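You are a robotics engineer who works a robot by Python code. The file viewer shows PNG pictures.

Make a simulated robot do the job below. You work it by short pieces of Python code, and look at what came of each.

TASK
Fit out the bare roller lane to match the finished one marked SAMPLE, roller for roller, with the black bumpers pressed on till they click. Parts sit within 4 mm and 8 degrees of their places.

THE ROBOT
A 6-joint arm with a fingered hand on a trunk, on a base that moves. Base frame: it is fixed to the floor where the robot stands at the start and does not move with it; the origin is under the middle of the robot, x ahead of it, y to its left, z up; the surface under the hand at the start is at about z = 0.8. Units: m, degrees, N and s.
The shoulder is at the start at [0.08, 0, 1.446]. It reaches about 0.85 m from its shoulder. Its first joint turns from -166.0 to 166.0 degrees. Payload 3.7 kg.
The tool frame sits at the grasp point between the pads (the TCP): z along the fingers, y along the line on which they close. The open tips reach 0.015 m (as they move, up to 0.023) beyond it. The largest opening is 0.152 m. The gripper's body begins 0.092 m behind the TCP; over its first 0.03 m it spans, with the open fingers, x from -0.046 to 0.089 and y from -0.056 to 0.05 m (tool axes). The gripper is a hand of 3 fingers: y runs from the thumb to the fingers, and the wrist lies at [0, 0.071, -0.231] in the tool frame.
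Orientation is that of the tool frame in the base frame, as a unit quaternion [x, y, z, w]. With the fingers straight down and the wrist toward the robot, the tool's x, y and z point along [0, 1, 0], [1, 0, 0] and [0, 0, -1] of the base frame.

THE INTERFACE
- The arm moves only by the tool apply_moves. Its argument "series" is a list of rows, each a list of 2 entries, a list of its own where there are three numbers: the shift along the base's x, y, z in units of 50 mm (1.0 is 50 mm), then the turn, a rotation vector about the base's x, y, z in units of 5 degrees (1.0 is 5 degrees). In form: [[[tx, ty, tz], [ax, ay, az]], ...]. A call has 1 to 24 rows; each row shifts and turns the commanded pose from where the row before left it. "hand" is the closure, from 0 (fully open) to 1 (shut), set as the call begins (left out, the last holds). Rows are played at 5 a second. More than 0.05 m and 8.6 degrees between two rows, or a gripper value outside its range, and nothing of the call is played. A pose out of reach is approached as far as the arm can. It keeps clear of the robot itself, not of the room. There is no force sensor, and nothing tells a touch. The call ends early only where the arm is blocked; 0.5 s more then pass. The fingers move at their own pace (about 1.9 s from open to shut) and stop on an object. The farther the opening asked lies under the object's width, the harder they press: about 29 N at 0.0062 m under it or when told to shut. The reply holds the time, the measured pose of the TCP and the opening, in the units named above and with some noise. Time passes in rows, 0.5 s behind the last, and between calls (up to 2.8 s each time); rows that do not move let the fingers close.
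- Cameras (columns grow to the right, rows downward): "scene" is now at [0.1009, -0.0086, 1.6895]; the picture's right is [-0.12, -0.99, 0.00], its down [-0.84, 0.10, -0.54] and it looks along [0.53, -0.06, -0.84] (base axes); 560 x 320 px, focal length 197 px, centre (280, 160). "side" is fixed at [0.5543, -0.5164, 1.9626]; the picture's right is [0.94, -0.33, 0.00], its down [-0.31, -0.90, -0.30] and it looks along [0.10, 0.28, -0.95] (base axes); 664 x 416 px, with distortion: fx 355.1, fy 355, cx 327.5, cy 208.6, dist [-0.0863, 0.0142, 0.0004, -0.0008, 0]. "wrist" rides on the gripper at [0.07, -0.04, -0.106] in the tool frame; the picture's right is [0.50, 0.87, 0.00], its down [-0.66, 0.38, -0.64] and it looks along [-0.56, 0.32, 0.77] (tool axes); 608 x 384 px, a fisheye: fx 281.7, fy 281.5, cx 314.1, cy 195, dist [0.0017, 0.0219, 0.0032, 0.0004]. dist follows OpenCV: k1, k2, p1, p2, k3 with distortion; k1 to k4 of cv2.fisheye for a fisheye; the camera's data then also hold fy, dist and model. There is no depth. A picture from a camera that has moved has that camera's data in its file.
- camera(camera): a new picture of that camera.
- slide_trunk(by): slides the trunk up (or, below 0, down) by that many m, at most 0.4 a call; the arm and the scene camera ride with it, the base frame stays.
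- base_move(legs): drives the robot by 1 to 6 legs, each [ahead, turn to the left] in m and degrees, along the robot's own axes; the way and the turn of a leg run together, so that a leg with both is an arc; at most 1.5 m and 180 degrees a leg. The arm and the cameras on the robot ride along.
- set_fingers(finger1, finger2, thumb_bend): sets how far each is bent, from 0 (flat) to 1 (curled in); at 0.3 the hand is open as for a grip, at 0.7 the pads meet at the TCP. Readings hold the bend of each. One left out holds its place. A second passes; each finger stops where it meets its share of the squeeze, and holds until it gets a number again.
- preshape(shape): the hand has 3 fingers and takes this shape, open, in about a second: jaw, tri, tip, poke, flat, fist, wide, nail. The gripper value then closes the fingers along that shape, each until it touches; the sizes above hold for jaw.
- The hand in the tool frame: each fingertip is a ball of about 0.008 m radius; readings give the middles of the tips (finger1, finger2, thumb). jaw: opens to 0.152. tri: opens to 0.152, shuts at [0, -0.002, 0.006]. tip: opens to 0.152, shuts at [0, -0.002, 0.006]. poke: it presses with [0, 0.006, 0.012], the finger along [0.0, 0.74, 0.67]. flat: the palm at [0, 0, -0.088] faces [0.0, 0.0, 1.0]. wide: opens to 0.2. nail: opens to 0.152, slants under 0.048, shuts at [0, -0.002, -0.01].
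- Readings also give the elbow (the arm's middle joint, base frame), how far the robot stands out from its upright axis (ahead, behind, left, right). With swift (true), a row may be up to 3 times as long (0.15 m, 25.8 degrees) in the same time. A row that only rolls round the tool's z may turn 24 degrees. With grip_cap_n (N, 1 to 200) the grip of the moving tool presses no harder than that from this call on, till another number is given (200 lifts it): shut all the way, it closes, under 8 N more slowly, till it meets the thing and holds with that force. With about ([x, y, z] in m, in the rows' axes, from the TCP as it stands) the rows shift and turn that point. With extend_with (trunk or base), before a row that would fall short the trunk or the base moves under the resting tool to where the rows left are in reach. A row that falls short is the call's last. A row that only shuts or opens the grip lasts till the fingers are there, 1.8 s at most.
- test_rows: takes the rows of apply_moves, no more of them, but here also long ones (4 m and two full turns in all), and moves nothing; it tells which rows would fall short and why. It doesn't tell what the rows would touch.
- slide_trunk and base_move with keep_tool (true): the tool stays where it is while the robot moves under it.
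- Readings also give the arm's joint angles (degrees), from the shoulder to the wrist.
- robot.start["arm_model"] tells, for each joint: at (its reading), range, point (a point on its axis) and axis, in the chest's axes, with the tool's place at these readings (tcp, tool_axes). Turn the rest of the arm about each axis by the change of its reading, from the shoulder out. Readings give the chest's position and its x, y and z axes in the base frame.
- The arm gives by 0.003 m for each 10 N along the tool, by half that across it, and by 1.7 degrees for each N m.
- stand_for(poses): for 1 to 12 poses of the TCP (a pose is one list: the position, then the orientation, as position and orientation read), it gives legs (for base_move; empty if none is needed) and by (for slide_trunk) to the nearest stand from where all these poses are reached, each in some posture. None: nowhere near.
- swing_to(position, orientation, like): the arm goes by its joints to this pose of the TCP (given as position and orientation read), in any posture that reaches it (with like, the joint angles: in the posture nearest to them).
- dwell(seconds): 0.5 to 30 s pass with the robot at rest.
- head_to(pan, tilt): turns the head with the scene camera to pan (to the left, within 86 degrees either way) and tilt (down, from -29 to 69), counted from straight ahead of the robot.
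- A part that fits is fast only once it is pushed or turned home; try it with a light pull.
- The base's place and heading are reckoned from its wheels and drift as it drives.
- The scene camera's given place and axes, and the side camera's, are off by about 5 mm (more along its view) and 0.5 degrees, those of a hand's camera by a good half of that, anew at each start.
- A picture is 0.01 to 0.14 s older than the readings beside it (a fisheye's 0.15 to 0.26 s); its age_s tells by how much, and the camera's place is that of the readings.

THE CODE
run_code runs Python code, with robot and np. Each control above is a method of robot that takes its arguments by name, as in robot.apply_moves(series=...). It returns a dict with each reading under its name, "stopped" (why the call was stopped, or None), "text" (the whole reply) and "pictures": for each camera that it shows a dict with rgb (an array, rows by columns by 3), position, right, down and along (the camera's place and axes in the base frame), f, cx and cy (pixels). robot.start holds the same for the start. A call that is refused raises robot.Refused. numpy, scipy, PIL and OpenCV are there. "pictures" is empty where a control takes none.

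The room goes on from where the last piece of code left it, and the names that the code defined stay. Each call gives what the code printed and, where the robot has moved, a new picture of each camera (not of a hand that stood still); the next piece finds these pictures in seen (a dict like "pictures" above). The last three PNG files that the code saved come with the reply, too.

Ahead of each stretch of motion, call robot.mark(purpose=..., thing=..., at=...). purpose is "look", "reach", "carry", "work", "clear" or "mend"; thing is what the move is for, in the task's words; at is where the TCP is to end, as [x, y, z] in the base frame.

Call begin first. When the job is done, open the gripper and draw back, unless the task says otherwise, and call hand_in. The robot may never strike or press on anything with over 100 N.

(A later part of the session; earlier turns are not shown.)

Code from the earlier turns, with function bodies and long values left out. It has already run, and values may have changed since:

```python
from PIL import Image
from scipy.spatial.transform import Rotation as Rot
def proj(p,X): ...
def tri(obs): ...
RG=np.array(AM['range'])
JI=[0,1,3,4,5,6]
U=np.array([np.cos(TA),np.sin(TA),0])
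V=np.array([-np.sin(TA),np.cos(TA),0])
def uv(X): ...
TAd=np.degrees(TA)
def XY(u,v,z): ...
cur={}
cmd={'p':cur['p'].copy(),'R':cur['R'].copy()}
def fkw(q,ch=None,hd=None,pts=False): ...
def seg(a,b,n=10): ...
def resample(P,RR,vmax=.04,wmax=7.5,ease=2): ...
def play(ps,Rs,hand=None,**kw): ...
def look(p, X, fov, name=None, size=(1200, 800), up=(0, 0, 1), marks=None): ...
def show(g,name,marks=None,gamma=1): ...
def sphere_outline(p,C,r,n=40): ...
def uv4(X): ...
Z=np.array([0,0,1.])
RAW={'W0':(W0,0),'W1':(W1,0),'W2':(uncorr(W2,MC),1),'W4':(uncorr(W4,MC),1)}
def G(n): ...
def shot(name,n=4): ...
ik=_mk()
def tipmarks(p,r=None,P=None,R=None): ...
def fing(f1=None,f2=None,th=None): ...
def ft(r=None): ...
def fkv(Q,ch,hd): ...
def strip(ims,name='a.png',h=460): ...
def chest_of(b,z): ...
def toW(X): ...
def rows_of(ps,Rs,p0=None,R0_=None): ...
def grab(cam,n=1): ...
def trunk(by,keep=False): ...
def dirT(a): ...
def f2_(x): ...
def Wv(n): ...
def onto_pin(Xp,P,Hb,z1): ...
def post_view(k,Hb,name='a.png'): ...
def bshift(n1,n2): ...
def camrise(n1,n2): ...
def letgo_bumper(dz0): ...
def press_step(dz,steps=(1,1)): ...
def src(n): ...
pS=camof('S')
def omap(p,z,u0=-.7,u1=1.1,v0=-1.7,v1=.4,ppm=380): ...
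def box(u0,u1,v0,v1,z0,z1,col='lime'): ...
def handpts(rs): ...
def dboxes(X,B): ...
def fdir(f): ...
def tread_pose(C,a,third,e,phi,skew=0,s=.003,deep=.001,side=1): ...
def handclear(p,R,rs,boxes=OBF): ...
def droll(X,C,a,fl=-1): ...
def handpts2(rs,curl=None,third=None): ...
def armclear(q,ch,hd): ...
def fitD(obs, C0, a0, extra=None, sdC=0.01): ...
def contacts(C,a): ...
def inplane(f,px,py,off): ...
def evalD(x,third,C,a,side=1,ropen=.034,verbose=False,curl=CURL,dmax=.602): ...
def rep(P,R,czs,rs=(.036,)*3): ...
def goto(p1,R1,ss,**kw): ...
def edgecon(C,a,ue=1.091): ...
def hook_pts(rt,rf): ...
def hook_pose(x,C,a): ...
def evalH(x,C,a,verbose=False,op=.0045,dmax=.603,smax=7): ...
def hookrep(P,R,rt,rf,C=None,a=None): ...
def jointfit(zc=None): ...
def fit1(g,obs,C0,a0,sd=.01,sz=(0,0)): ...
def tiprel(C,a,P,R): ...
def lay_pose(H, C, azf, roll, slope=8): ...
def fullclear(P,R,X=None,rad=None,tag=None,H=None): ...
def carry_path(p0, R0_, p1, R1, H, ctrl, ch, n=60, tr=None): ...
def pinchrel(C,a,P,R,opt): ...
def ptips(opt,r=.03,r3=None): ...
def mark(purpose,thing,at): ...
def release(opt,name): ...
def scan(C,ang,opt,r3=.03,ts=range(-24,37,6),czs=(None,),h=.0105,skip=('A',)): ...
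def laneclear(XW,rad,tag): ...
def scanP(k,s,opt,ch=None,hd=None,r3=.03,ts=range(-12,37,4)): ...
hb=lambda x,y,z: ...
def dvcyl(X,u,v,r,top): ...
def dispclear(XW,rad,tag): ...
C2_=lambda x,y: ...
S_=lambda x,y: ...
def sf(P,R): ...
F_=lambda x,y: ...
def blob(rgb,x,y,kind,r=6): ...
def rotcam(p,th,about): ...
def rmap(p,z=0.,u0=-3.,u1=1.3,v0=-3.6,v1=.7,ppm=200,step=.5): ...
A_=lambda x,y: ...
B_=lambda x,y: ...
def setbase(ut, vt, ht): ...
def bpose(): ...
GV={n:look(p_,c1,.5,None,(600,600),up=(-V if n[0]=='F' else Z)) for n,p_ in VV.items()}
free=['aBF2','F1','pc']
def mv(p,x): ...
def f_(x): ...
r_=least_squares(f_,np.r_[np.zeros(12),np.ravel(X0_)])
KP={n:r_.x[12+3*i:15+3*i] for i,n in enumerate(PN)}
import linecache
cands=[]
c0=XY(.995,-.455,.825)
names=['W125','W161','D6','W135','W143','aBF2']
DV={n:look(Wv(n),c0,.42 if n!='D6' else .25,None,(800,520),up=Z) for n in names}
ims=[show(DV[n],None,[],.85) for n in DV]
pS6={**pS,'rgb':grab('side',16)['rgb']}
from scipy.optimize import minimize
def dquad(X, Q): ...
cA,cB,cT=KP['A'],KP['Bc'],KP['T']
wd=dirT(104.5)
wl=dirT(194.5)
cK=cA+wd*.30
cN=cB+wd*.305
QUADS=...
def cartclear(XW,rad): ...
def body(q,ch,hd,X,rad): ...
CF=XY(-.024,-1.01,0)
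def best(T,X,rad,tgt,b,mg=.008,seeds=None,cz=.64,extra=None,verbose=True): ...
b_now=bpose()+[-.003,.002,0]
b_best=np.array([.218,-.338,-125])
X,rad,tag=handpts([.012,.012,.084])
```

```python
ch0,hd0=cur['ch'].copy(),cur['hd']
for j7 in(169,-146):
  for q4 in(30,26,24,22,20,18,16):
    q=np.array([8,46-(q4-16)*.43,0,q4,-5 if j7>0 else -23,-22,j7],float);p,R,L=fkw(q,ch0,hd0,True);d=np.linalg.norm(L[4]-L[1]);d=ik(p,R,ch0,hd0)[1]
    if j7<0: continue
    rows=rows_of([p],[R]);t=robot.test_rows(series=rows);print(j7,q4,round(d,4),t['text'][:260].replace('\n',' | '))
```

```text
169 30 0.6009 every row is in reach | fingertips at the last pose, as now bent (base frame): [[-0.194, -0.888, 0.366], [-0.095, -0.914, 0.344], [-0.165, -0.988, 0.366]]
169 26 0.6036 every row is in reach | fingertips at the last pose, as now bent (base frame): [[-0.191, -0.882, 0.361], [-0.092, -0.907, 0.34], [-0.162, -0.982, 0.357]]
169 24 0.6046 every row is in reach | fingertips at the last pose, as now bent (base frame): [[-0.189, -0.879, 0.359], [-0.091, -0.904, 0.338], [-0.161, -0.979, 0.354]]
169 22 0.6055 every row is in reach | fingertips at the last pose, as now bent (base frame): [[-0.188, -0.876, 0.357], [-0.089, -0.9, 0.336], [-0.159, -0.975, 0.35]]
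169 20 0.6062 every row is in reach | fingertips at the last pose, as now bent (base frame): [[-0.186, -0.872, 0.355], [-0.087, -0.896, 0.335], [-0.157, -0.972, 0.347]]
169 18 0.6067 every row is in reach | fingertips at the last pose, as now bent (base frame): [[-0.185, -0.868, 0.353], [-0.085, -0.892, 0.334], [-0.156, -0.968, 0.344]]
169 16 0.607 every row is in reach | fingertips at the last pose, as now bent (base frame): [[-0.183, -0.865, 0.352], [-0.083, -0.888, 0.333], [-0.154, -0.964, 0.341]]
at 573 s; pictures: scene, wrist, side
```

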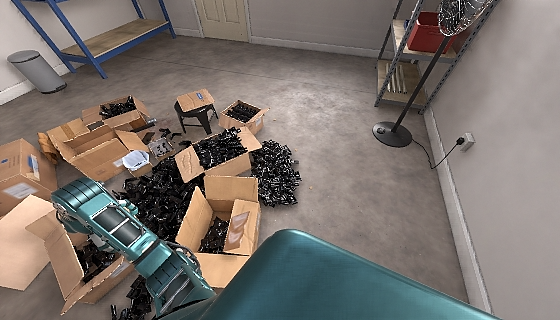

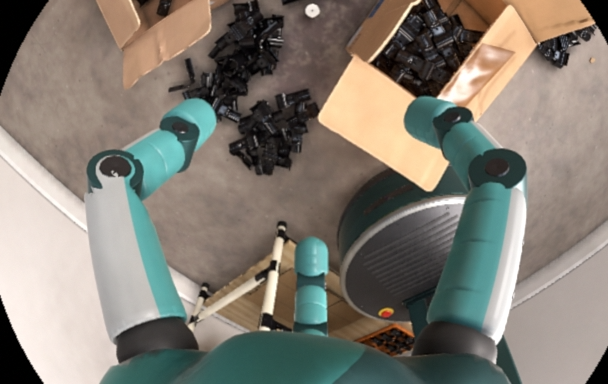

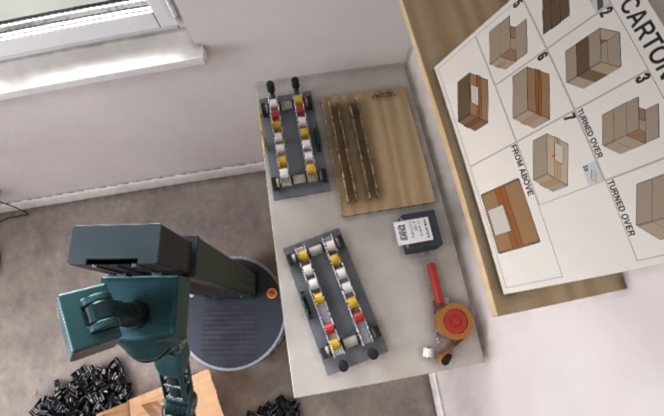

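```python
def best(T,X,rad,tgt,b,mg=.008,seeds=None,cz=.639,extra=None,verbose=True,tag=None,wv=(1,1,1),q4min=18):
    ch,hd=chest_of(b,cz);out=[]
    def Q(x): q=np.zeros(7);q[JI]=x*50;return q
    def obj(x): p,R=fkw(Q(x),ch,hd);return np.linalg.norm((p+R@T-tgt)*wv)**2*1e2
    def con(x):
        p,R,XW,rr=body(Q(x),ch,hd,X,rad);c=np.r_[cartclear(XW,rr)-mg,XW[:,2]-rr-.002]
        if extra: c=np.r_[c,extra(XW,rr)]
        return c*10
    bd=[((RG[i][0]+2)/50,(RG[i][1]-2)/50) for i in JI];bd[2]=(q4min/50,140/50)
    h_=b[2]+97.8
    for x0 in(seeds or([8+h_,49,20,-5,-26,168],[6+h_,50,20,-23,-30,-146],[8+h_,50,20,20,-30,150],[6+h_,50,20,-10,-30,-168])):
        r=minimize(obj,np.array(x0)/50,constraints=dict(type='ineq',fun=con),bounds=bd,method='SLSQP',options=dict(maxiter=200,ftol=1e-9))
        if con(r.x).min()>-.005: out.append((np.sqrt(r.fun/1e2),Q(r.x)))
    out.sort(key=lambda t:t[0])
    if not out: print('none');return None
    if verbose:
      for m_,q in out[:verbose]:
        p,R,L=fkw(q,ch,hd,True);_,_,XW,rr=body(q,ch,hd,X,rad);c=cartclear(XW,rr);i=c.argmin()
        print('miss %.1f'%(m_*1e3),'q',q[JI].round(),'wrist',uv(L[4]),'tcp',uv(p),'tip',uv(p+R@T),'near',np.where(c<mg+.001)[0],[tag[i] for i in np.where(c[:len(tag)]<mg+.001)[0]] if tag is not None else '')
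    return out[0][1]
TH=np.array([0,-.084,.006]);b_now=np.r_[uv4(cur['ch'])[:2],cur['hd']-TAd]
for mg in(0,.005,.015,.03):
    print('margin',mg);best(TH,X,rad,CF+Z*.035,b_now,mg,tag=tag,verbose=4)
```

```text
margin 0
miss 8.5 q [  8.  46.  18.  -5. -23. 168.] wrist [ 0.038 -0.862  0.278] tcp [-0.014 -0.923  0.05 ] tip [-0.022 -1.007  0.043] near [14 65 77 88] [np.str_('f1'), np.str_('palm'), np.str_('palm'), np.str_('wrist')]
miss 8.5 q [  8.  46.  18.  -5. -23. 168.] wrist [ 0.038 -0.862  0.278] tcp [-0.014 -0.923  0.05 ] tip [-0.022 -1.007  0.043] near [14 65 77 88] [np.str_('f1'), np.str_('palm'), np.str_('palm'), np.str_('wrist')]
miss 8.5 q [   8.   46.   18.  -11.  -23. -168.] wrist [ 0.039 -0.862  0.278] tcp [ 0.006 -0.928  0.048] tip [-0.022 -1.007  0.043] near [14 77 88] [np.str_('f1'), np.str_('palm'), np.str_('wrist')]
miss 8.5 q [   8.   46.   18.  -11.  -23. -168.] wrist [ 0.039 -0.862  0.278] tcp [ 0.006 -0.928  0.048] tip [-0.022 -1.007  0.043] near [14 77 88] [np.str_('f1'), np.str_('palm'), np.str_('wrist')]
margin 0.005
miss 11.4 q [  6.  46.  18.  -9. -25. 162.] wrist [ 0.049 -0.867  0.281] tcp [-0.023 -0.923  0.058] tip [-0.021 -1.007  0.045] near [14 65 78 88] [np.str_('f1'), np.str_('palm'), np.str_('palm'), np.str_('wrist')]
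miss 11.4 q [   7.   46.   18.  -18.  -26. -152.] wrist [ 0.048 -0.867  0.282] tcp [ 0.019 -0.933  0.051] tip [-0.021 -1.006  0.045] near [76 77 88] [np.str_('palm'), np.str_('palm'), np.str_('wrist')]
miss 11.4 q [   7.   46.   18.  -18.  -26. -152.] wrist [ 0.048 -0.867  0.282] tcp [ 0.019 -0.933  0.051] tip [-0.021 -1.006  0.045] near [76 77 88] [np.str_('palm'), np.str_('palm'), np.str_('wrist')]
miss 11.4 q [  7.  46.  18.  -6. -26. 153.] wrist [ 0.048 -0.867  0.282] tcp [-0.03  -0.924  0.061] tip [-0.021 -1.006  0.045] near [65 78 88] [np.str_('palm'), np.str_('palm'), np.str_('wrist')]
margin 0.015
miss 19.4 q [   4.   47.   18.  -29.  -30. -141.] wrist [ 0.071 -0.877  0.288] tcp [ 0.027 -0.935  0.058] tip [-0.016 -1.007  0.053] near [76 77 88 89] [np.str_('palm'), np.str_('palm'), np.str_('wrist'), np.str_('wrist')]
miss 19.4 q [   4.   47.   18.  -29.  -30. -141.] wrist [ 0.071 -0.877  0.288] tcp [ 0.027 -0.935  0.058] tip [-0.016 -1.007  0.053] near [76 77 88 89] [np.str_('palm'), np.str_('palm'), np.str_('wrist'), np.str_('wrist')]
miss 20.8 q [  4.  47.  18. -17. -27. 165.] wrist [ 0.07  -0.876  0.287] tcp [-0.019 -0.929  0.069] tip [-0.014 -1.011  0.053] near [14 65 66 88 89] [np.str_('f1'), np.str_('palm'), np.str_('palm'), np.str_('wrist'), np.str_('wrist')]
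miss 20.8 q [  4.  47.  18. -17. -27. 165.] wrist [ 0.07  -0.876  0.287] tcp [-0.019 -0.929  0.069] tip [-0.014 -1.011  0.053] near [14 65 66 88 89] [np.str_('f1'), np.str_('palm'), np.str_('palm'), np.str_('wrist'), np.str_('wrist')]
margin 0.03
miss 38.5 q [   1.   48.   18.  -34.  -32. -143.] wrist [ 0.096 -0.889  0.298] tcp [ 0.034 -0.942  0.071] tip [-0.002 -1.017  0.066] near [14 64 65 77 89] [np.str_('f1'), np.str_('palm'), np.str_('palm'), np.str_('palm'), np.str_('wrist')]
miss 38.5 q [   1.   48.   18.  -34.  -32. -143.] wrist [ 0.096 -0.889  0.298] tcp [ 0.034 -0.942  0.071] tip [-0.002 -1.017  0.066] near [14 64 65 77 89] [np.str_('f1'), np.str_('palm'), np.str_('palm'), np.str_('palm'), np.str_('wrist')]
miss 40.6 q [  1.  48.  18. -21. -32. 147.] wrist [ 0.098 -0.889  0.299] tcp [-0.026 -0.945  0.099] tip [-0.002 -1.019  0.068] near [26 27 28 29 30 31 66 67 89] [np.str_('f2'), np.str_('f2'), np.str_('f2'), np.str_('f2'), np.str_('f2'), np.str_('f2'), np.str_('palm'), np.str_('palm'), np.str_('wrist')]
miss 40.6 q [  1.  48.  18. -21. -32. 147.] wrist [ 0.098 -0.889  0.299] tcp [-0.026 -0.945  0.099] tip [-0.002 -1.019  0.068] near [26 27 28 29 30 31 66 67 89] [np.str_('f2'), np.str_('f2'), np.str_('f2'), np.str_('f2'), np.str_('f2'), np.str_('f2'), np.str_('palm'), np.str_('palm'), np.str_('wrist')]
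at 573 s; pictures: none, as the robot has not moved
```

```python
chL,hdL=chest_of(b_now,.639)
qlo=best(TH,X,rad,CF+Z*.035+dirT(73)*.008,b_now,.012,tag=tag,seeds=[[4,47,18,-14,-27,160]]);pLo,RLo=fkw(qlo,chL,hdL)
def obb(XW,rad):
    d_=XW-cA;a=d_@wl;b=d_@wd;e=np.c_[np.maximum(-a,a-.46),np.maximum(-b,b-.305),XW[:,2]-.35];return np.linalg.norm(np.maximum(e,0),axis=1)+np.minimum(e.max(1),0)-rad
from scipy.spatial import ConvexHull
HULL=ConvexHull(np.array([x for Q in QUADS.values() for x in Q]+[cN+wl*.3,(cN+wl*.3)*[1,1,0]])).equations
def hullc(XW,rad): return (XW@HULL[:,:3].T+HULL[:,3]).max(1)-rad
def rep(P_,R_,ch=None,hd=None,Xr=None):
    ch=chL if ch is None else ch;hd=hdL if hd is None else hd;Xx,rr,tg=(X,rad,tag) if Xr is None else Xr
    q,d=ik(P_,R_,ch,hd)
    if q is None: print('out',d);return
    p,R,XW,r2=body(q,ch,hd,Xx,rr);c=cartclear(XW,r2);tg=np.r_[tg,['arm']*14]
    print(uv(P_),'thumb',uv(P_+R_@TH),'d %.4f'%d,q[JI].round(),'carton %.0f %s hull %.0f obb %.0f'%(c.min()*1e3,tg[c.argmin()],hullc(XW,r2).min()*1e3,obb(XW,r2).min()*1e3))
pHi=pLo+Z*.16-V*.035+U*.02
for s in np.linspace(0,1,11): rep(pHi+(pLo-pHi)*s,RLo)
print('tool z',np.round([RLo[:,2]@U,RLo[:,2]@V,RLo[2,2]],2),'thumb dir',np.round([-RLo[:,1]@U,-RLo[:,1]@V],2),'cam',uv(pLo+RLo@[.07,-.04,-.106]))
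```

```text
miss 15.9 q [  4.  47.  18. -17. -29. 161.] wrist [ 0.073 -0.876  0.286] tcp [-0.023 -0.922  0.069] tip [-0.013 -1.003  0.048] near [14 66 88 89] [np.str_('f1'), np.str_('palm'), np.str_('wrist'), np.str_('wrist')]
[-0.003 -0.957  0.229] thumb [ 0.007 -1.038  0.208] d 0.5587 [  1.  44.  60. -11. -68. 152.] carton 52 f1 hull 49 obb 30
[-0.005 -0.954  0.213] thumb [ 0.005 -1.035  0.192] d 0.5615 [  1.  43.  59. -11. -65. 152.] carton 48 f1 hull 41 obb 21
[-0.007 -0.95   0.197] thumb [ 0.003 -1.031  0.176] d 0.5648 [  1.  42.  57. -11. -63. 153.] carton 44 f1 hull 37 obb 10
[-0.009 -0.947  0.181] thumb [ 1.000e-03 -1.028e+00  1.600e-01] d 0.5685 [  2.  41.  55. -11. -60. 153.] carton 40 f1 hull 28 obb -2
[-0.011 -0.943  0.165] thumb [-1.000e-03 -1.024e+00  1.440e-01] d 0.5727 [  2.  41.  53. -11. -57. 153.] carton 36 f1 hull 16 obb -17
[-0.013 -0.94   0.149] thumb [-0.003 -1.021  0.128] d 0.5773 [  2.  40.  50. -11. -54. 154.] carton 32 f1 hull 12 obb -31
[-0.015 -0.936  0.133] thumb [-0.005 -1.017  0.112] d 0.5824 [  2.  40.  47. -12. -51. 154.] carton 28 f1 hull 8 obb -45
[-0.017 -0.933  0.117] thumb [-0.007 -1.014  0.096] d 0.5878 [  3.  40.  43. -12. -47. 155.] carton 24 f1 hull -6 obb -55
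[-0.019 -0.929  0.101] thumb [-0.009 -1.01   0.08 ] d 0.5937 [  3.  41.  38. -13. -43. 156.] carton 20 f1 hull -13 obb -60
[-0.021 -0.926  0.085] thumb [-0.011 -1.007  0.064] d 0.6000 [  3.  42.  31. -14. -38. 157.] carton 13 palm hull -17 obb -69
[-0.023 -0.922  0.069] thumb [-0.013 -1.003  0.048] d 0.6067 [  4.  47.  18. -17. -29. 161.] carton 12 palm hull -26 obb -72
tool z [-0.46  0.1  -0.88] thumb dir [ 0.15 -0.97] cam [-0.03  -0.986  0.186]
at 573 s; pictures: none, as the robot has not moved
```

```python
x_=r_.x if hasattr(r_,'x') else None
cams={k:(mv(GV[k],x_[4*free.index(k):4*free.index(k)+4]) if k in free else GV[k]) for k in GV}
print('carton2 flap',uv(tri([(cams['F1'],315,35),(cams['pc'],205,97)])[0]))
for dz in np.linspace(.301,0,7):
    ch_,_=chest_of(b_now,.639+dz);rep(pHi+Z*dz,RLo,ch_)
q1_,_=ik(pHi+Z*.301,RLo,cur['ch'],cur['hd']);qa=cur['q'];s=np.linspace(0,1,30)
Pj,Rj,_=fkv(qa+np.outer(s,q1_-qa),cur['ch'],cur['hd']);Pj=Pj+np.outer(1-s,cmd['p']-Pj[0])+np.outer(s,pHi+Z*.301-Pj[-1]);Rj[0]=cmd['R'];Rj[-1]=RLo
ps,Rs=resample(list(Pj),list(Rj),vmax=.04,wmax=7);print(len(ps))
for P_,R_ in zip(ps,Rs): rep(P_,R_,cur['ch'])
```

```text
carton2 flap [-0.014 -1.134  0.09 ]
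[-0.003 -0.957  0.53 ] thumb [ 0.007 -1.038  0.509] d 0.5587 [  1.  44.  60. -11. -68. 152.] carton 202 f2 hull 150 obb 178
[-0.003 -0.957  0.48 ] thumb [ 0.007 -1.038  0.459] d 0.5587 [  1.  44.  60. -11. -68. 152.] carton 155 f2 hull 120 obb 133
[-0.003 -0.957  0.43 ] thumb [ 0.007 -1.038  0.409] d 0.5587 [  1.  44.  60. -11. -68. 152.] carton 112 f2 hull 76 obb 93
[-0.003 -0.957  0.38 ] thumb [ 0.007 -1.038  0.359] d 0.5587 [  1.  44.  60. -11. -68. 152.] carton 77 f2 hull 56 obb 67
[-0.003 -0.957  0.329] thumb [ 0.007 -1.038  0.309] d 0.5587 [  1.  44.  60. -11. -68. 152.] carton 61 f1 hull 53 obb 56
[-0.003 -0.957  0.279] thumb [ 0.007 -1.038  0.259] d 0.5587 [  1.  44.  60. -11. -68. 152.] carton 53 f1 hull 52 obb 55
[-0.003 -0.957  0.229] thumb [ 0.007 -1.038  0.208] d 0.5587 [  1.  44.  60. -11. -68. 152.] carton 52 f1 hull 49 obb 30
6
[ 0.037 -0.921  0.602] thumb [ 0.057 -1.003  0.6  ] d 0.4766 [  9.  38.  91.  17. -88. 153.] carton 272 f1 hull 240 obb 241
[ 0.027 -0.933  0.583] thumb [ 0.043 -1.016  0.577] d 0.4983 [  7.  39.  84.  11. -84. 153.] carton 254 f1 hull 219 obb 224
[ 0.015 -0.944  0.561] thumb [ 0.028 -1.027  0.55 ] d 0.5217 [  5.  41.  76.   3. -78. 153.] carton 232 f2 hull 188 obb 205
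[ 0.006 -0.951  0.544] thumb [ 0.016 -1.033  0.528] d 0.5413 [  3.  42.  68.  -4. -73. 152.] carton 215 f2 hull 162 obb 190
[-0.001 -0.956  0.533] thumb [ 0.009 -1.037  0.514] d 0.5543 [  1.  43.  62.  -9. -69. 152.] carton 205 f2 hull 151 obb 181
[-0.003 -0.957  0.53 ] thumb [ 0.007 -1.038  0.509] d 0.5588 [  1.  44.  60. -11. -68. 152.] carton 202 f2 hull 150 obb 178
at 573 s; pictures: none, as the robot has not moved
```

```python
mark('mend','white roller on the floor',pLo)
play(ps,Rs);fing(.68,.68,.3);shot('G1',6)
trunk(-.3);print(cur['r']['trunk travel left (down, up)']);shot('G2',8);ft()
strip([show(Wv('G1'),None,[],.85),show(Wv('G2'),None,tipmarks(Wv('G2')),.85)],'a.png',h=600)
```

```text
t 574.2 err [ 0.4 -0.6  1.9] [-0.09 -0.23 -0.04] q [  0.9  43.8  60.4 -10.4 -68.3 151.9] chest [ 0.12692855 -0.34070941  0.9393    ] bend [0.43, 0.43, 0.44] open 0.1018
t 575.4 r [43.  43.7 69.7] z [9.5 9.2 9.1] bend [0.51, 0.51, 0.46] stopped None
t 579.4 [-0.0019 -0.957   0.2315] [-0.0024 -0.9572  0.2311] [ 0.12582637 -0.34078151  0.64      ] [  0.9  43.8  60.6 -10.3 -68.4 151.8]
[-0.001, 0.839]
t 579.4 r [12.7 13.  90.9] z [7.5 7.1 4.9] bend [0.68, 0.68, 0.3] stopped None
at 579 s; pictures: scene, wrist, side, a.png
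```

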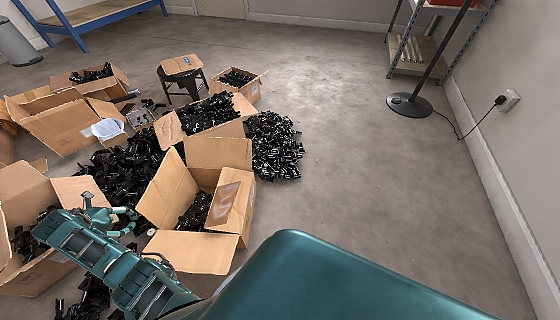

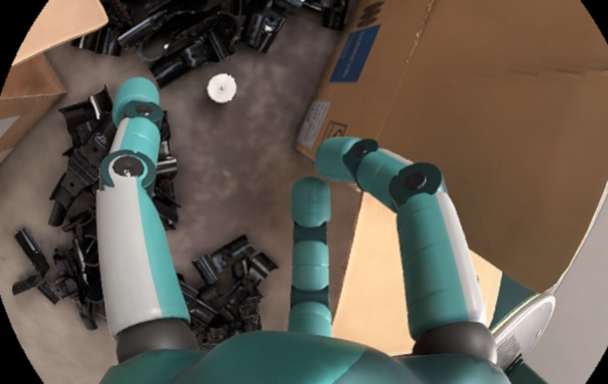

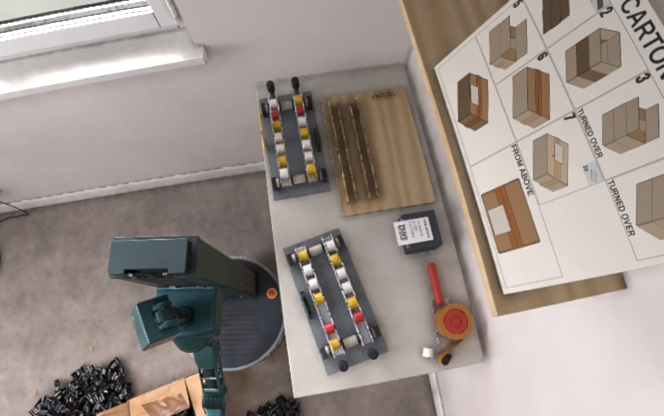

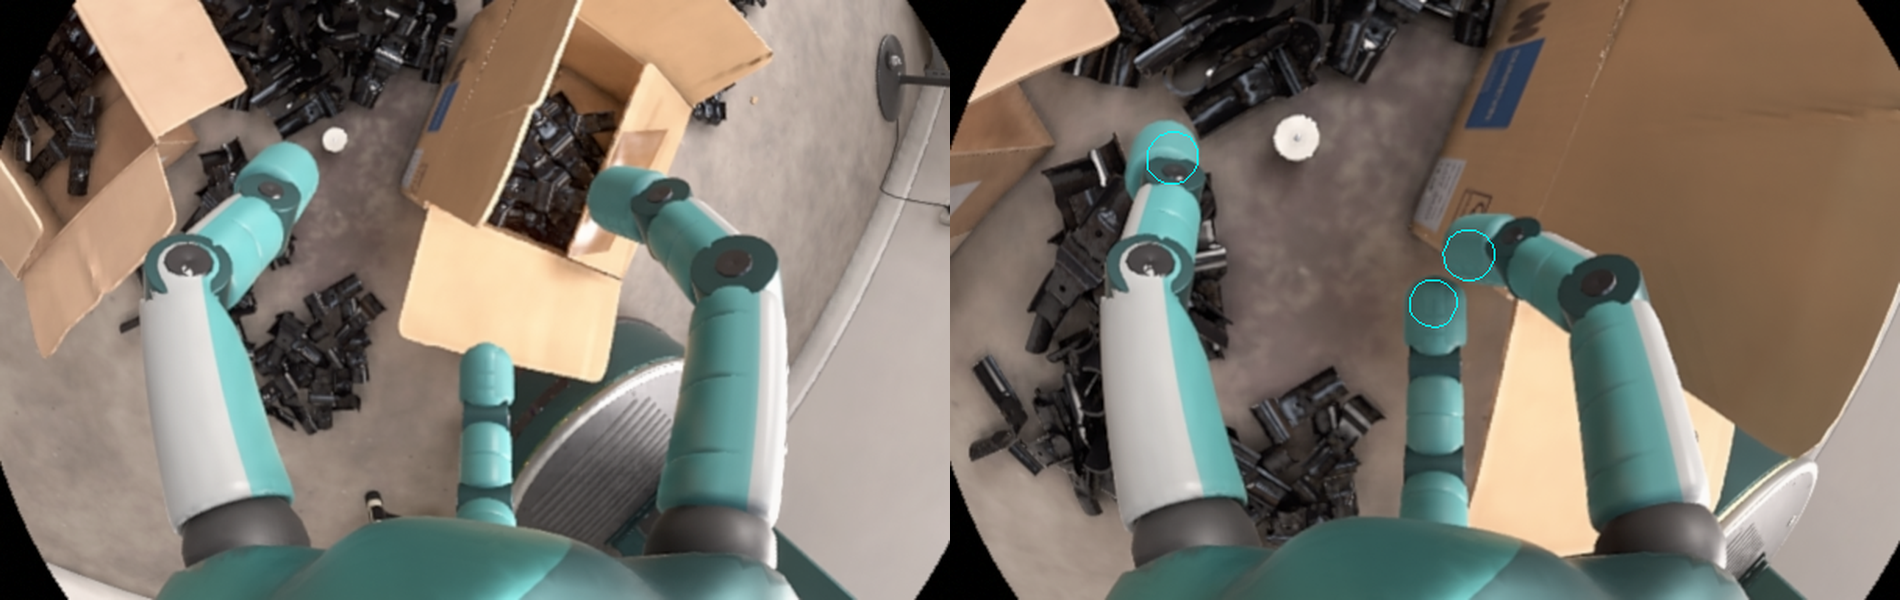

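```python
pcL=grab('scene',16);G1,G2=Wv('G1'),Wv('G2')
print(uv4(G1['position']),uv4(G2['position']),uv4(pcL['position']))
gA=look(G2,CF+Z*.02,.10,None,(600,600),up=-V);gB=look(G1,CF+Z*.02,.10,None,(600,600),up=-V);gC=look(pcL,CF+Z*.02,.2,None,(600,600),up=Z)
ax0=np.cos(np.radians(18))*Z+np.sin(np.radians(18))*V
strip([show(g_,None,[CF+Z*.0275],.9) for g_ in(gA,gB,gC)],'a.png',h=600)
mk=[(np.array(Q+Q[:1]),'lime') for Q in QUADS.values()]
gD=look(pcL,XY(.03,-.88,.25),.6,None,(1100,900),up=Z);show(gD,'b.png',[(seg(a_,b_,8),'lime') for Q in QUADS.values() for a_,b_ in zip(Q,Q[1:]+Q[:1])],.85)
mk=[(seg(a_,b_,8),'lime') for Q in QUADS.values() for a_,b_ in zip(Q,Q[1:]+Q[:1])]
gE=look(G1,XY(.02,-.8,.2),.55,None,(800,800),up=-V);gF=look(G2,XY(.0,-.87,.2),.35,None,(800,800),up=-V)
strip([show(g_,None,mk,.9) for g_ in(gE,gF)],'c.png',h=800)
```

```text
[-0.01   -1.0196  0.6505] [-0.0108 -1.021   0.3519] [ 0.1018 -0.3667  0.893 ]
at 579 s; pictures: a.png, b.png, c.png
```

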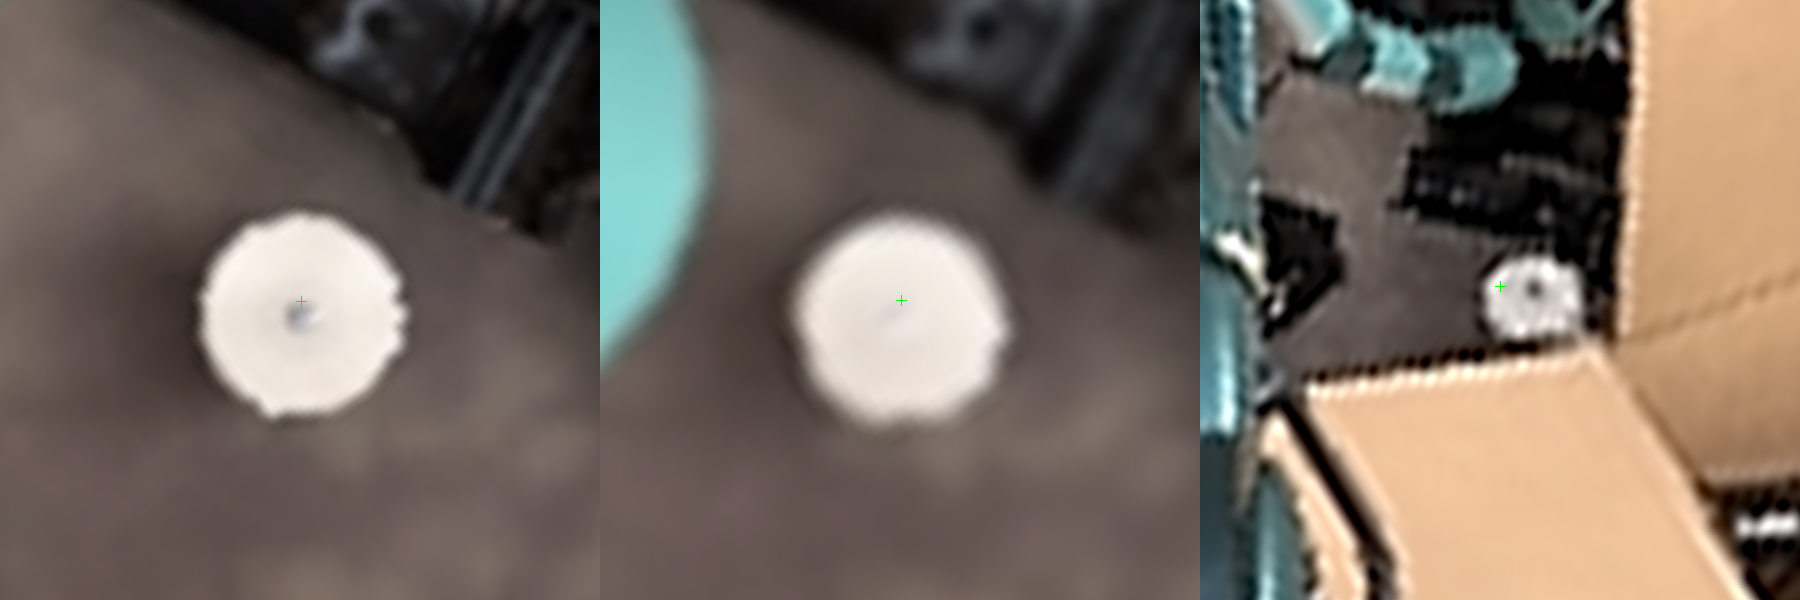

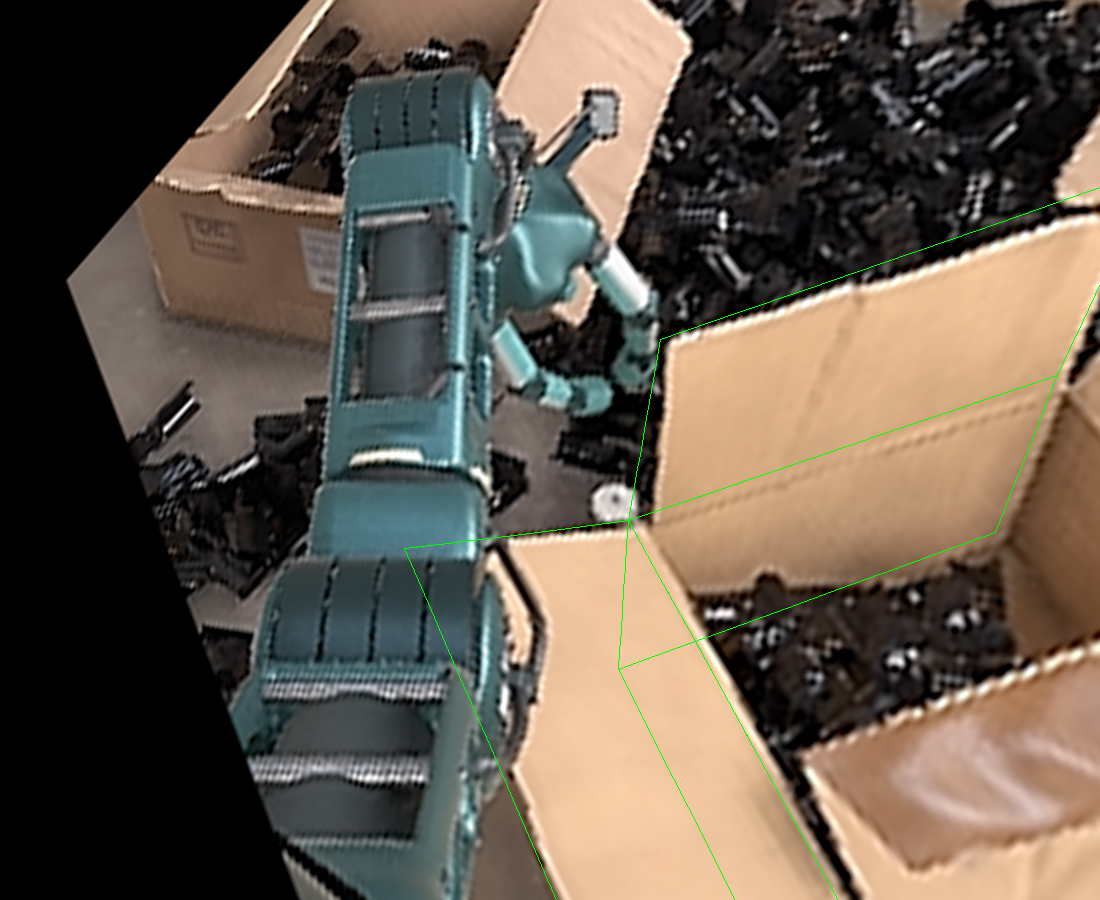

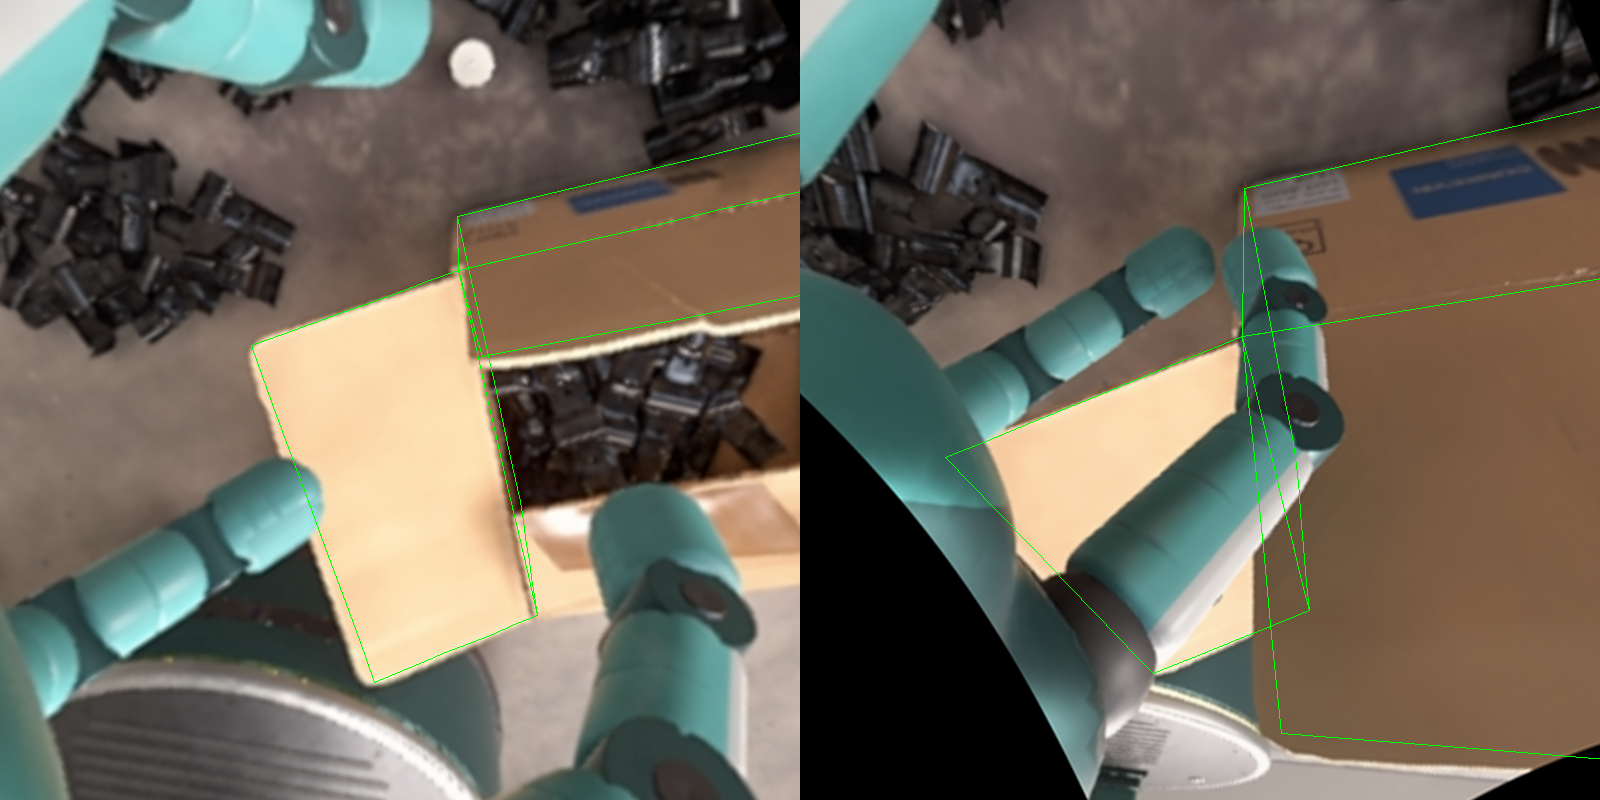

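```python
pics={k:v for k,v in globals().items() if isinstance(v,dict) and 'rgb' in v and 'position' in v and getattr(v['rgb'],'shape',None) in((320,560,3),(416,664,3))}
print(list(pics))
st=robot.start['pictures'];print(robot.start['position'],robot.start['orientation'])
P0_=np.array(robot.start['position']);R0s=Rot.from_quat(robot.start['orientation']).as_matrix()
Xo,ro,to=handpts([.084]*3)
def outl(p,P_,R_,Xo,ro,to,which=('palm','wrist','cam')): return [(sphere_outline(p,P_+R_@x,r),'lime' if t!='wrist' else 'red') for x,r,t in zip(Xo,ro,to) if t in which]
S0_={**pS,'rgb':st['side']['rgb']};g_=look(S0_,P0_+Z*.15,.5,None,(800,800),up=Z)
strip([show(g_,None,[],.8),show(g_,None,outl(g_,P0_,R0s,Xo,ro,to),.8)],'a.png',h=800)
g_=look(pcL,cur['p']+Z*.13,.36,None,(800,800),up=Z)
strip([show(g_,None,[],.8),show(g_,None,outl(g_,cur['p'],cur['R'],X,rad,tag)+tipmarks(g_),.8)],'b.png',h=800)
```

```text
['S0', 'C1', 'C2', 'p0', 'cs', 'S4', 'C4', 'cs0', 'S5', 'C5', 'C6s', 's1', 'Sx', 'sA', 'pS', 'pc', 'pS2', 'pS3', 'pc2', 'pcs', 'pcF', 'pS4', 'pcF2', 'pcG', 'pS5', 'pcH', 'pc0', 'ps_', 'pS6', 'pcL']
[0.5343, -0.0651, 0.9226] [0.708, 0.707, 0.0, -0.001]
at 579 s; pictures: a.png, b.png
```

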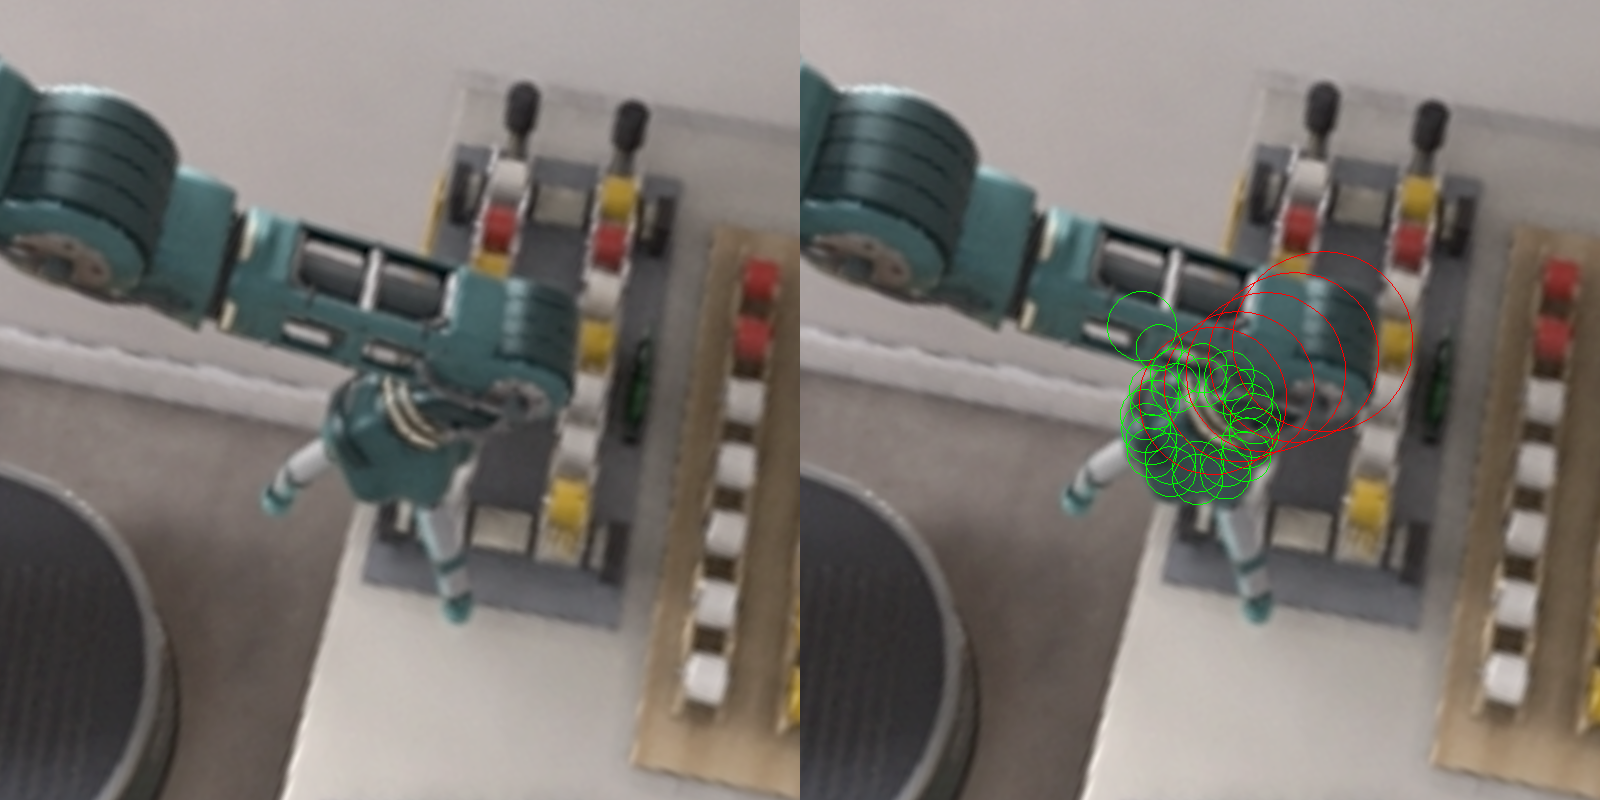

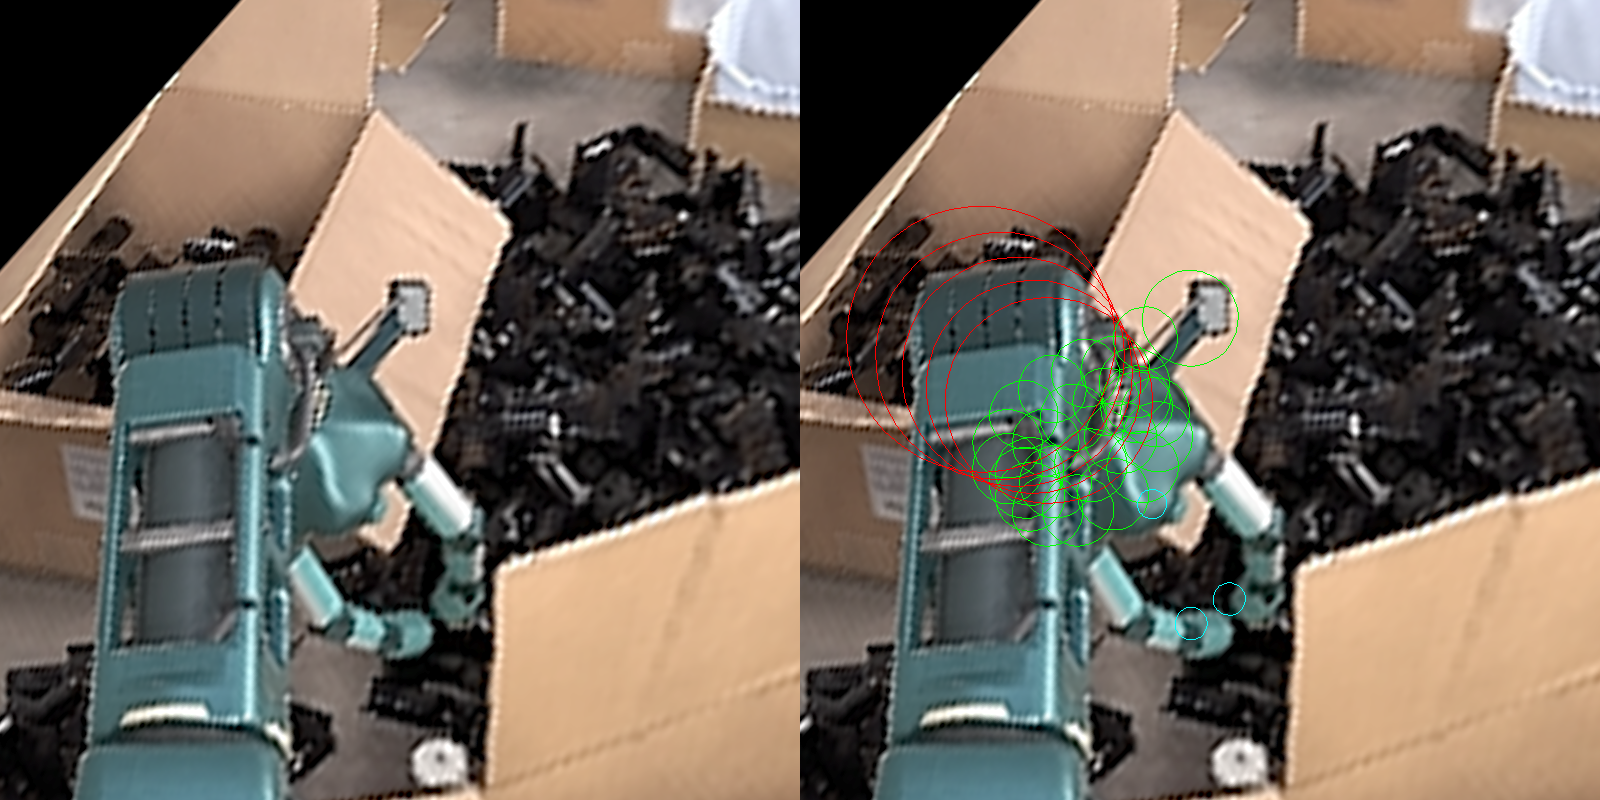

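```python
def handS(rs):
    Xx,rr,tg=handpts(rs);rr=rr.copy();Xx=Xx.copy();i=np.where(tg=='wrist')[0];rr[i]=[.038,.036,.036,.038,.04]
    i=np.where(tg=='palm')[0];Xx[i[:12],:2]*=.034/.035;Xx[i[12:],:2]*=.029/.035;Xx[i[:12],2]=-.105;Xx[i[12:],2]=-.125
    i=np.where(tg=='cam')[0];rr[i]=[.019,.012];return Xx,rr,tg
def body(q,ch,hd,X,rad):
    p,R,L=fkw(q,ch,hd,True);A_=np.vstack([seg(L[1],L[2],6),seg(L[2],L[4],8)])
    return p,R,np.vstack([p+X@R.T,A_]),np.r_[rad,[.062]*6,np.linspace(.052,.04,8)]
TH=np.array([0,-.0905,.005]);X,rad,tag=handS([.0128,.0128,.0905]);CF=XY(-.024,-1.0072,0)
b_now=np.r_[uv4(cur['ch'])[:2],cur['hd']-TAd];print(b_now,cur['ch'][2]);chL,hdL=chest_of(b_now,.640)
for off in(.01,0,-.01,-.025):
  for mg in(0,.005):
    print('off',off,'margin',mg,end=' ');best(TH,X,rad,CF+dirT(73)*off+Z*.008,b_now,mg,cz=.64,tag=tag,wv=(1,1,.1),seeds=[[8,47,18,-5,-24,160],[8,46,18,-11,-23,-168]])
```

```text
[  0.1817  -0.3145 -97.8   ] 0.6400000000000001
off 0.01 margin 0 miss 2.3 q [   8.   45.   18.  -13.  -26. -157.] wrist [ 0.041 -0.859  0.272] tcp [ 0.021 -0.918  0.039] tip [-0.021 -0.998  0.031] near [64 87 88] [np.str_('palm'), np.str_('wrist'), np.str_('wrist')]
off 0.01 margin 0.005 miss 2.6 q [   7.   45.   18.  -18.  -28. -152.] wrist [ 0.049 -0.864  0.276] tcp [ 0.023 -0.919  0.043] tip [-0.021 -0.998  0.034] near [14 15 16 64 76 87 88] [np.str_('f1'), np.str_('f1'), np.str_('f1'), np.str_('palm'), np.str_('palm'), np.str_('wrist'), np.str_('wrist')]
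off 0 margin 0 miss 2.8 q [   8.   45.   18.  -13.  -23. -157.] wrist [ 0.04  -0.856  0.269] tcp [ 0.018 -0.927  0.04 ] tip [-0.024 -1.007  0.036] near [14 15 64 88] [np.str_('f1'), np.str_('f1'), np.str_('palm'), np.str_('wrist')]
off 0 margin 0.005 miss 3.1 q [   8.   45.   18.  -17.  -25. -148.] wrist [ 0.043 -0.86   0.274] tcp [ 0.024 -0.931  0.044] tip [-0.024 -1.007  0.039] near [64 76 87 88 92] [np.str_('palm'), np.str_('palm'), np.str_('wrist'), np.str_('wrist'), np.str_('cam')]
off -0.01 margin 0 miss 3.4 q [   9.   44.   18.   -9.  -19. -169.] wrist [ 0.035 -0.852  0.267] tcp [ 0.005 -0.932  0.041] tip [-0.027 -1.017  0.042] near [14 15 64 88] [np.str_('f1'), np.str_('f1'), np.str_('palm'), np.str_('wrist')]
off -0.01 margin 0.005 miss 3.6 q [   8.   45.   18.  -14.  -21. -147.] wrist [ 0.036 -0.857  0.272] tcp [ 0.024 -0.941  0.046] tip [-0.027 -1.017  0.044] near [64 87 88 92] [np.str_('palm'), np.str_('wrist'), np.str_('wrist'), np.str_('cam')]
off -0.025 margin 0 miss 4.5 q [  9.  44.  18.  -0. -13. 162.] wrist [ 0.033 -0.848  0.262] tcp [-0.025 -0.941  0.047] tip [-0.031 -1.031  0.052] near [65 88] [np.str_('palm'), np.str_('wrist')]
off -0.025 margin 0.005 miss 4.6 q [   9.   44.   18.  -11.  -15. -168.] wrist [ 0.035 -0.852  0.267] tcp [-0.001 -0.946  0.047] tip [-0.031 -1.031  0.054] near [88] [np.str_('wrist')]
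at 579 s; pictures: none, as the robot has not moved
```

```python
dR_=dirT(65)
qT=best(TH,X,rad,CF+dR_*.008+Z*.008,b_now,.005,cz=.64,tag=tag,wv=(1,1,.1),seeds=[[8,47,18,-5,-24,160]],q4min=20);pT,RT_=fkw(qT,chL,hdL)
from scipy.spatial.transform import Slerp
p0_,R0c=cmd['p'].copy(),cmd['R'].copy()
def dpath(s):
    R_=Slerp([0,1],Rot.from_matrix([R0c,RT_]))(min(1,s/.6)).as_matrix();t0=p0_+R0c@TH;t1=pT+RT_@TH
    t=t0+(t1-t0)*np.array([s**1.3,s**1.3,s]);return t-R_@TH,R_
for s in np.linspace(0,1,15): print('%.2f'%s,end=' ');rep(*dpath(s))
def pos(n=5):
    P_=np.mean([toW(robot.camera(camera='side')['position']) for i in range(n)],0);return P_
print(((pos()-cmd['p'])*1e3).round(1),((pos()-cmd['p'])*1e3).round(1),[ (toW(robot.camera(camera='side')['position'])*1e3).round(1) for i in range(3)])
```

```text
miss 3.5 q [  2.  44.  20. -28. -29. 165.] wrist [ 0.087 -0.867  0.27 ] tcp [-0.033 -0.914  0.067] tip [-0.02  -1.     0.042] near [14 25 26 27] [np.str_('f1'), np.str_('f2'), np.str_('f2'), np.str_('f2')]
0.00 [-0.002 -0.957  0.231] thumb [ 0.008 -1.045  0.21 ] d 0.5571 [  1.  44.  61. -11. -68. 152.] carton 52 f1 hull 50 obb 32
0.07 [-0.004 -0.956  0.22 ] thumb [ 0.008 -1.043  0.198] d 0.5602 [  1.  43.  59. -12. -66. 152.] carton 50 f1 hull 49 obb 30
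0.14 [-0.005 -0.954  0.208] thumb [ 0.006 -1.041  0.186] d 0.5631 [  0.  42.  58. -12. -64. 152.] carton 48 f1 hull 47 obb 23
0.21 [-0.007 -0.952  0.196] thumb [ 0.005 -1.039  0.174] d 0.5660 [  0.  42.  56. -13. -62. 152.] carton 46 f1 hull 44 obb 15
0.29 [-0.009 -0.949  0.185] thumb [ 0.003 -1.036  0.162] d 0.5689 [  0.  41.  55. -14. -60. 152.] carton 44 f1 hull 41 obb 5
0.36 [-0.011 -0.946  0.173] thumb [ 1.000e-03 -1.033e+00  1.500e-01] d 0.5720 [  0.  40.  53. -15. -57. 152.] carton 40 f2 hull 34 obb -5
0.43 [-0.013 -0.943  0.162] thumb [-1.00e-03 -1.03e+00  1.38e-01] d 0.5753 [  0.  40.  51. -16. -55. 153.] carton 35 f2 hull 31 obb -16
0.50 [-0.016 -0.94   0.15 ] thumb [-0.003 -1.027  0.126] d 0.5787 [  0.  39.  49. -17. -52. 153.] carton 34 f2 hull 27 obb -27
0.57 [-0.018 -0.937  0.138] thumb [-0.005 -1.023  0.114] d 0.5823 [  0.  39.  47. -19. -50. 154.] carton 31 f1 hull 24 obb -37
0.64 [-0.02  -0.933  0.127] thumb [-0.008 -1.02   0.102] d 0.5860 [  0.  39.  44. -20. -47. 155.] carton 27 f1 hull 15 obb -40
0.71 [-0.023 -0.93   0.115] thumb [-0.01  -1.016  0.09 ] d 0.5896 [  1.  39.  41. -20. -45. 155.] carton 23 f1 hull 4 obb -44
0.79 [-0.025 -0.926  0.103] thumb [-0.012 -1.012  0.078] d 0.5935 [  1.  39.  38. -21. -42. 157.] carton 17 palm hull -1 obb -47
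0.86 [-0.028 -0.922  0.091] thumb [-0.015 -1.008  0.066] d 0.5975 [  1.  40.  34. -22. -38. 158.] carton 11 palm hull -5 obb -51
0.93 [-0.03  -0.918  0.079] thumb [-0.017 -1.004  0.054] d 0.6018 [  2.  41.  29. -24. -34. 160.] carton 9 palm hull -10 obb -54
1.00 [-0.033 -0.914  0.067] thumb [-0.02  -1.     0.042] d 0.6062 [  2.  44.  20. -28. -29. 165.] carton 5 f2 hull -18 obb -57
Traceback (most recent call last):
  File "code305", line 11, in <module>
    print(((pos()-cmd['p'])*1e3).round(1),((pos()-cmd['p'])*1e3).round(1),[ (toW(robot.camera(camera='side')['position'])*1e3).round(1) for i in range(3)])
            ~~~^^
  File "code305", line 10, in pos
    P_=np.mean([toW(robot.camera(camera='side')['position']) for i in range(n)],0);return P_
                    ~~~~~~~~~~~~~~~~~~~~~~~~~~~^^^^^^^^^^^^
KeyError: 'position'
at 579 s; pictures: none, as the robot has not moved
```

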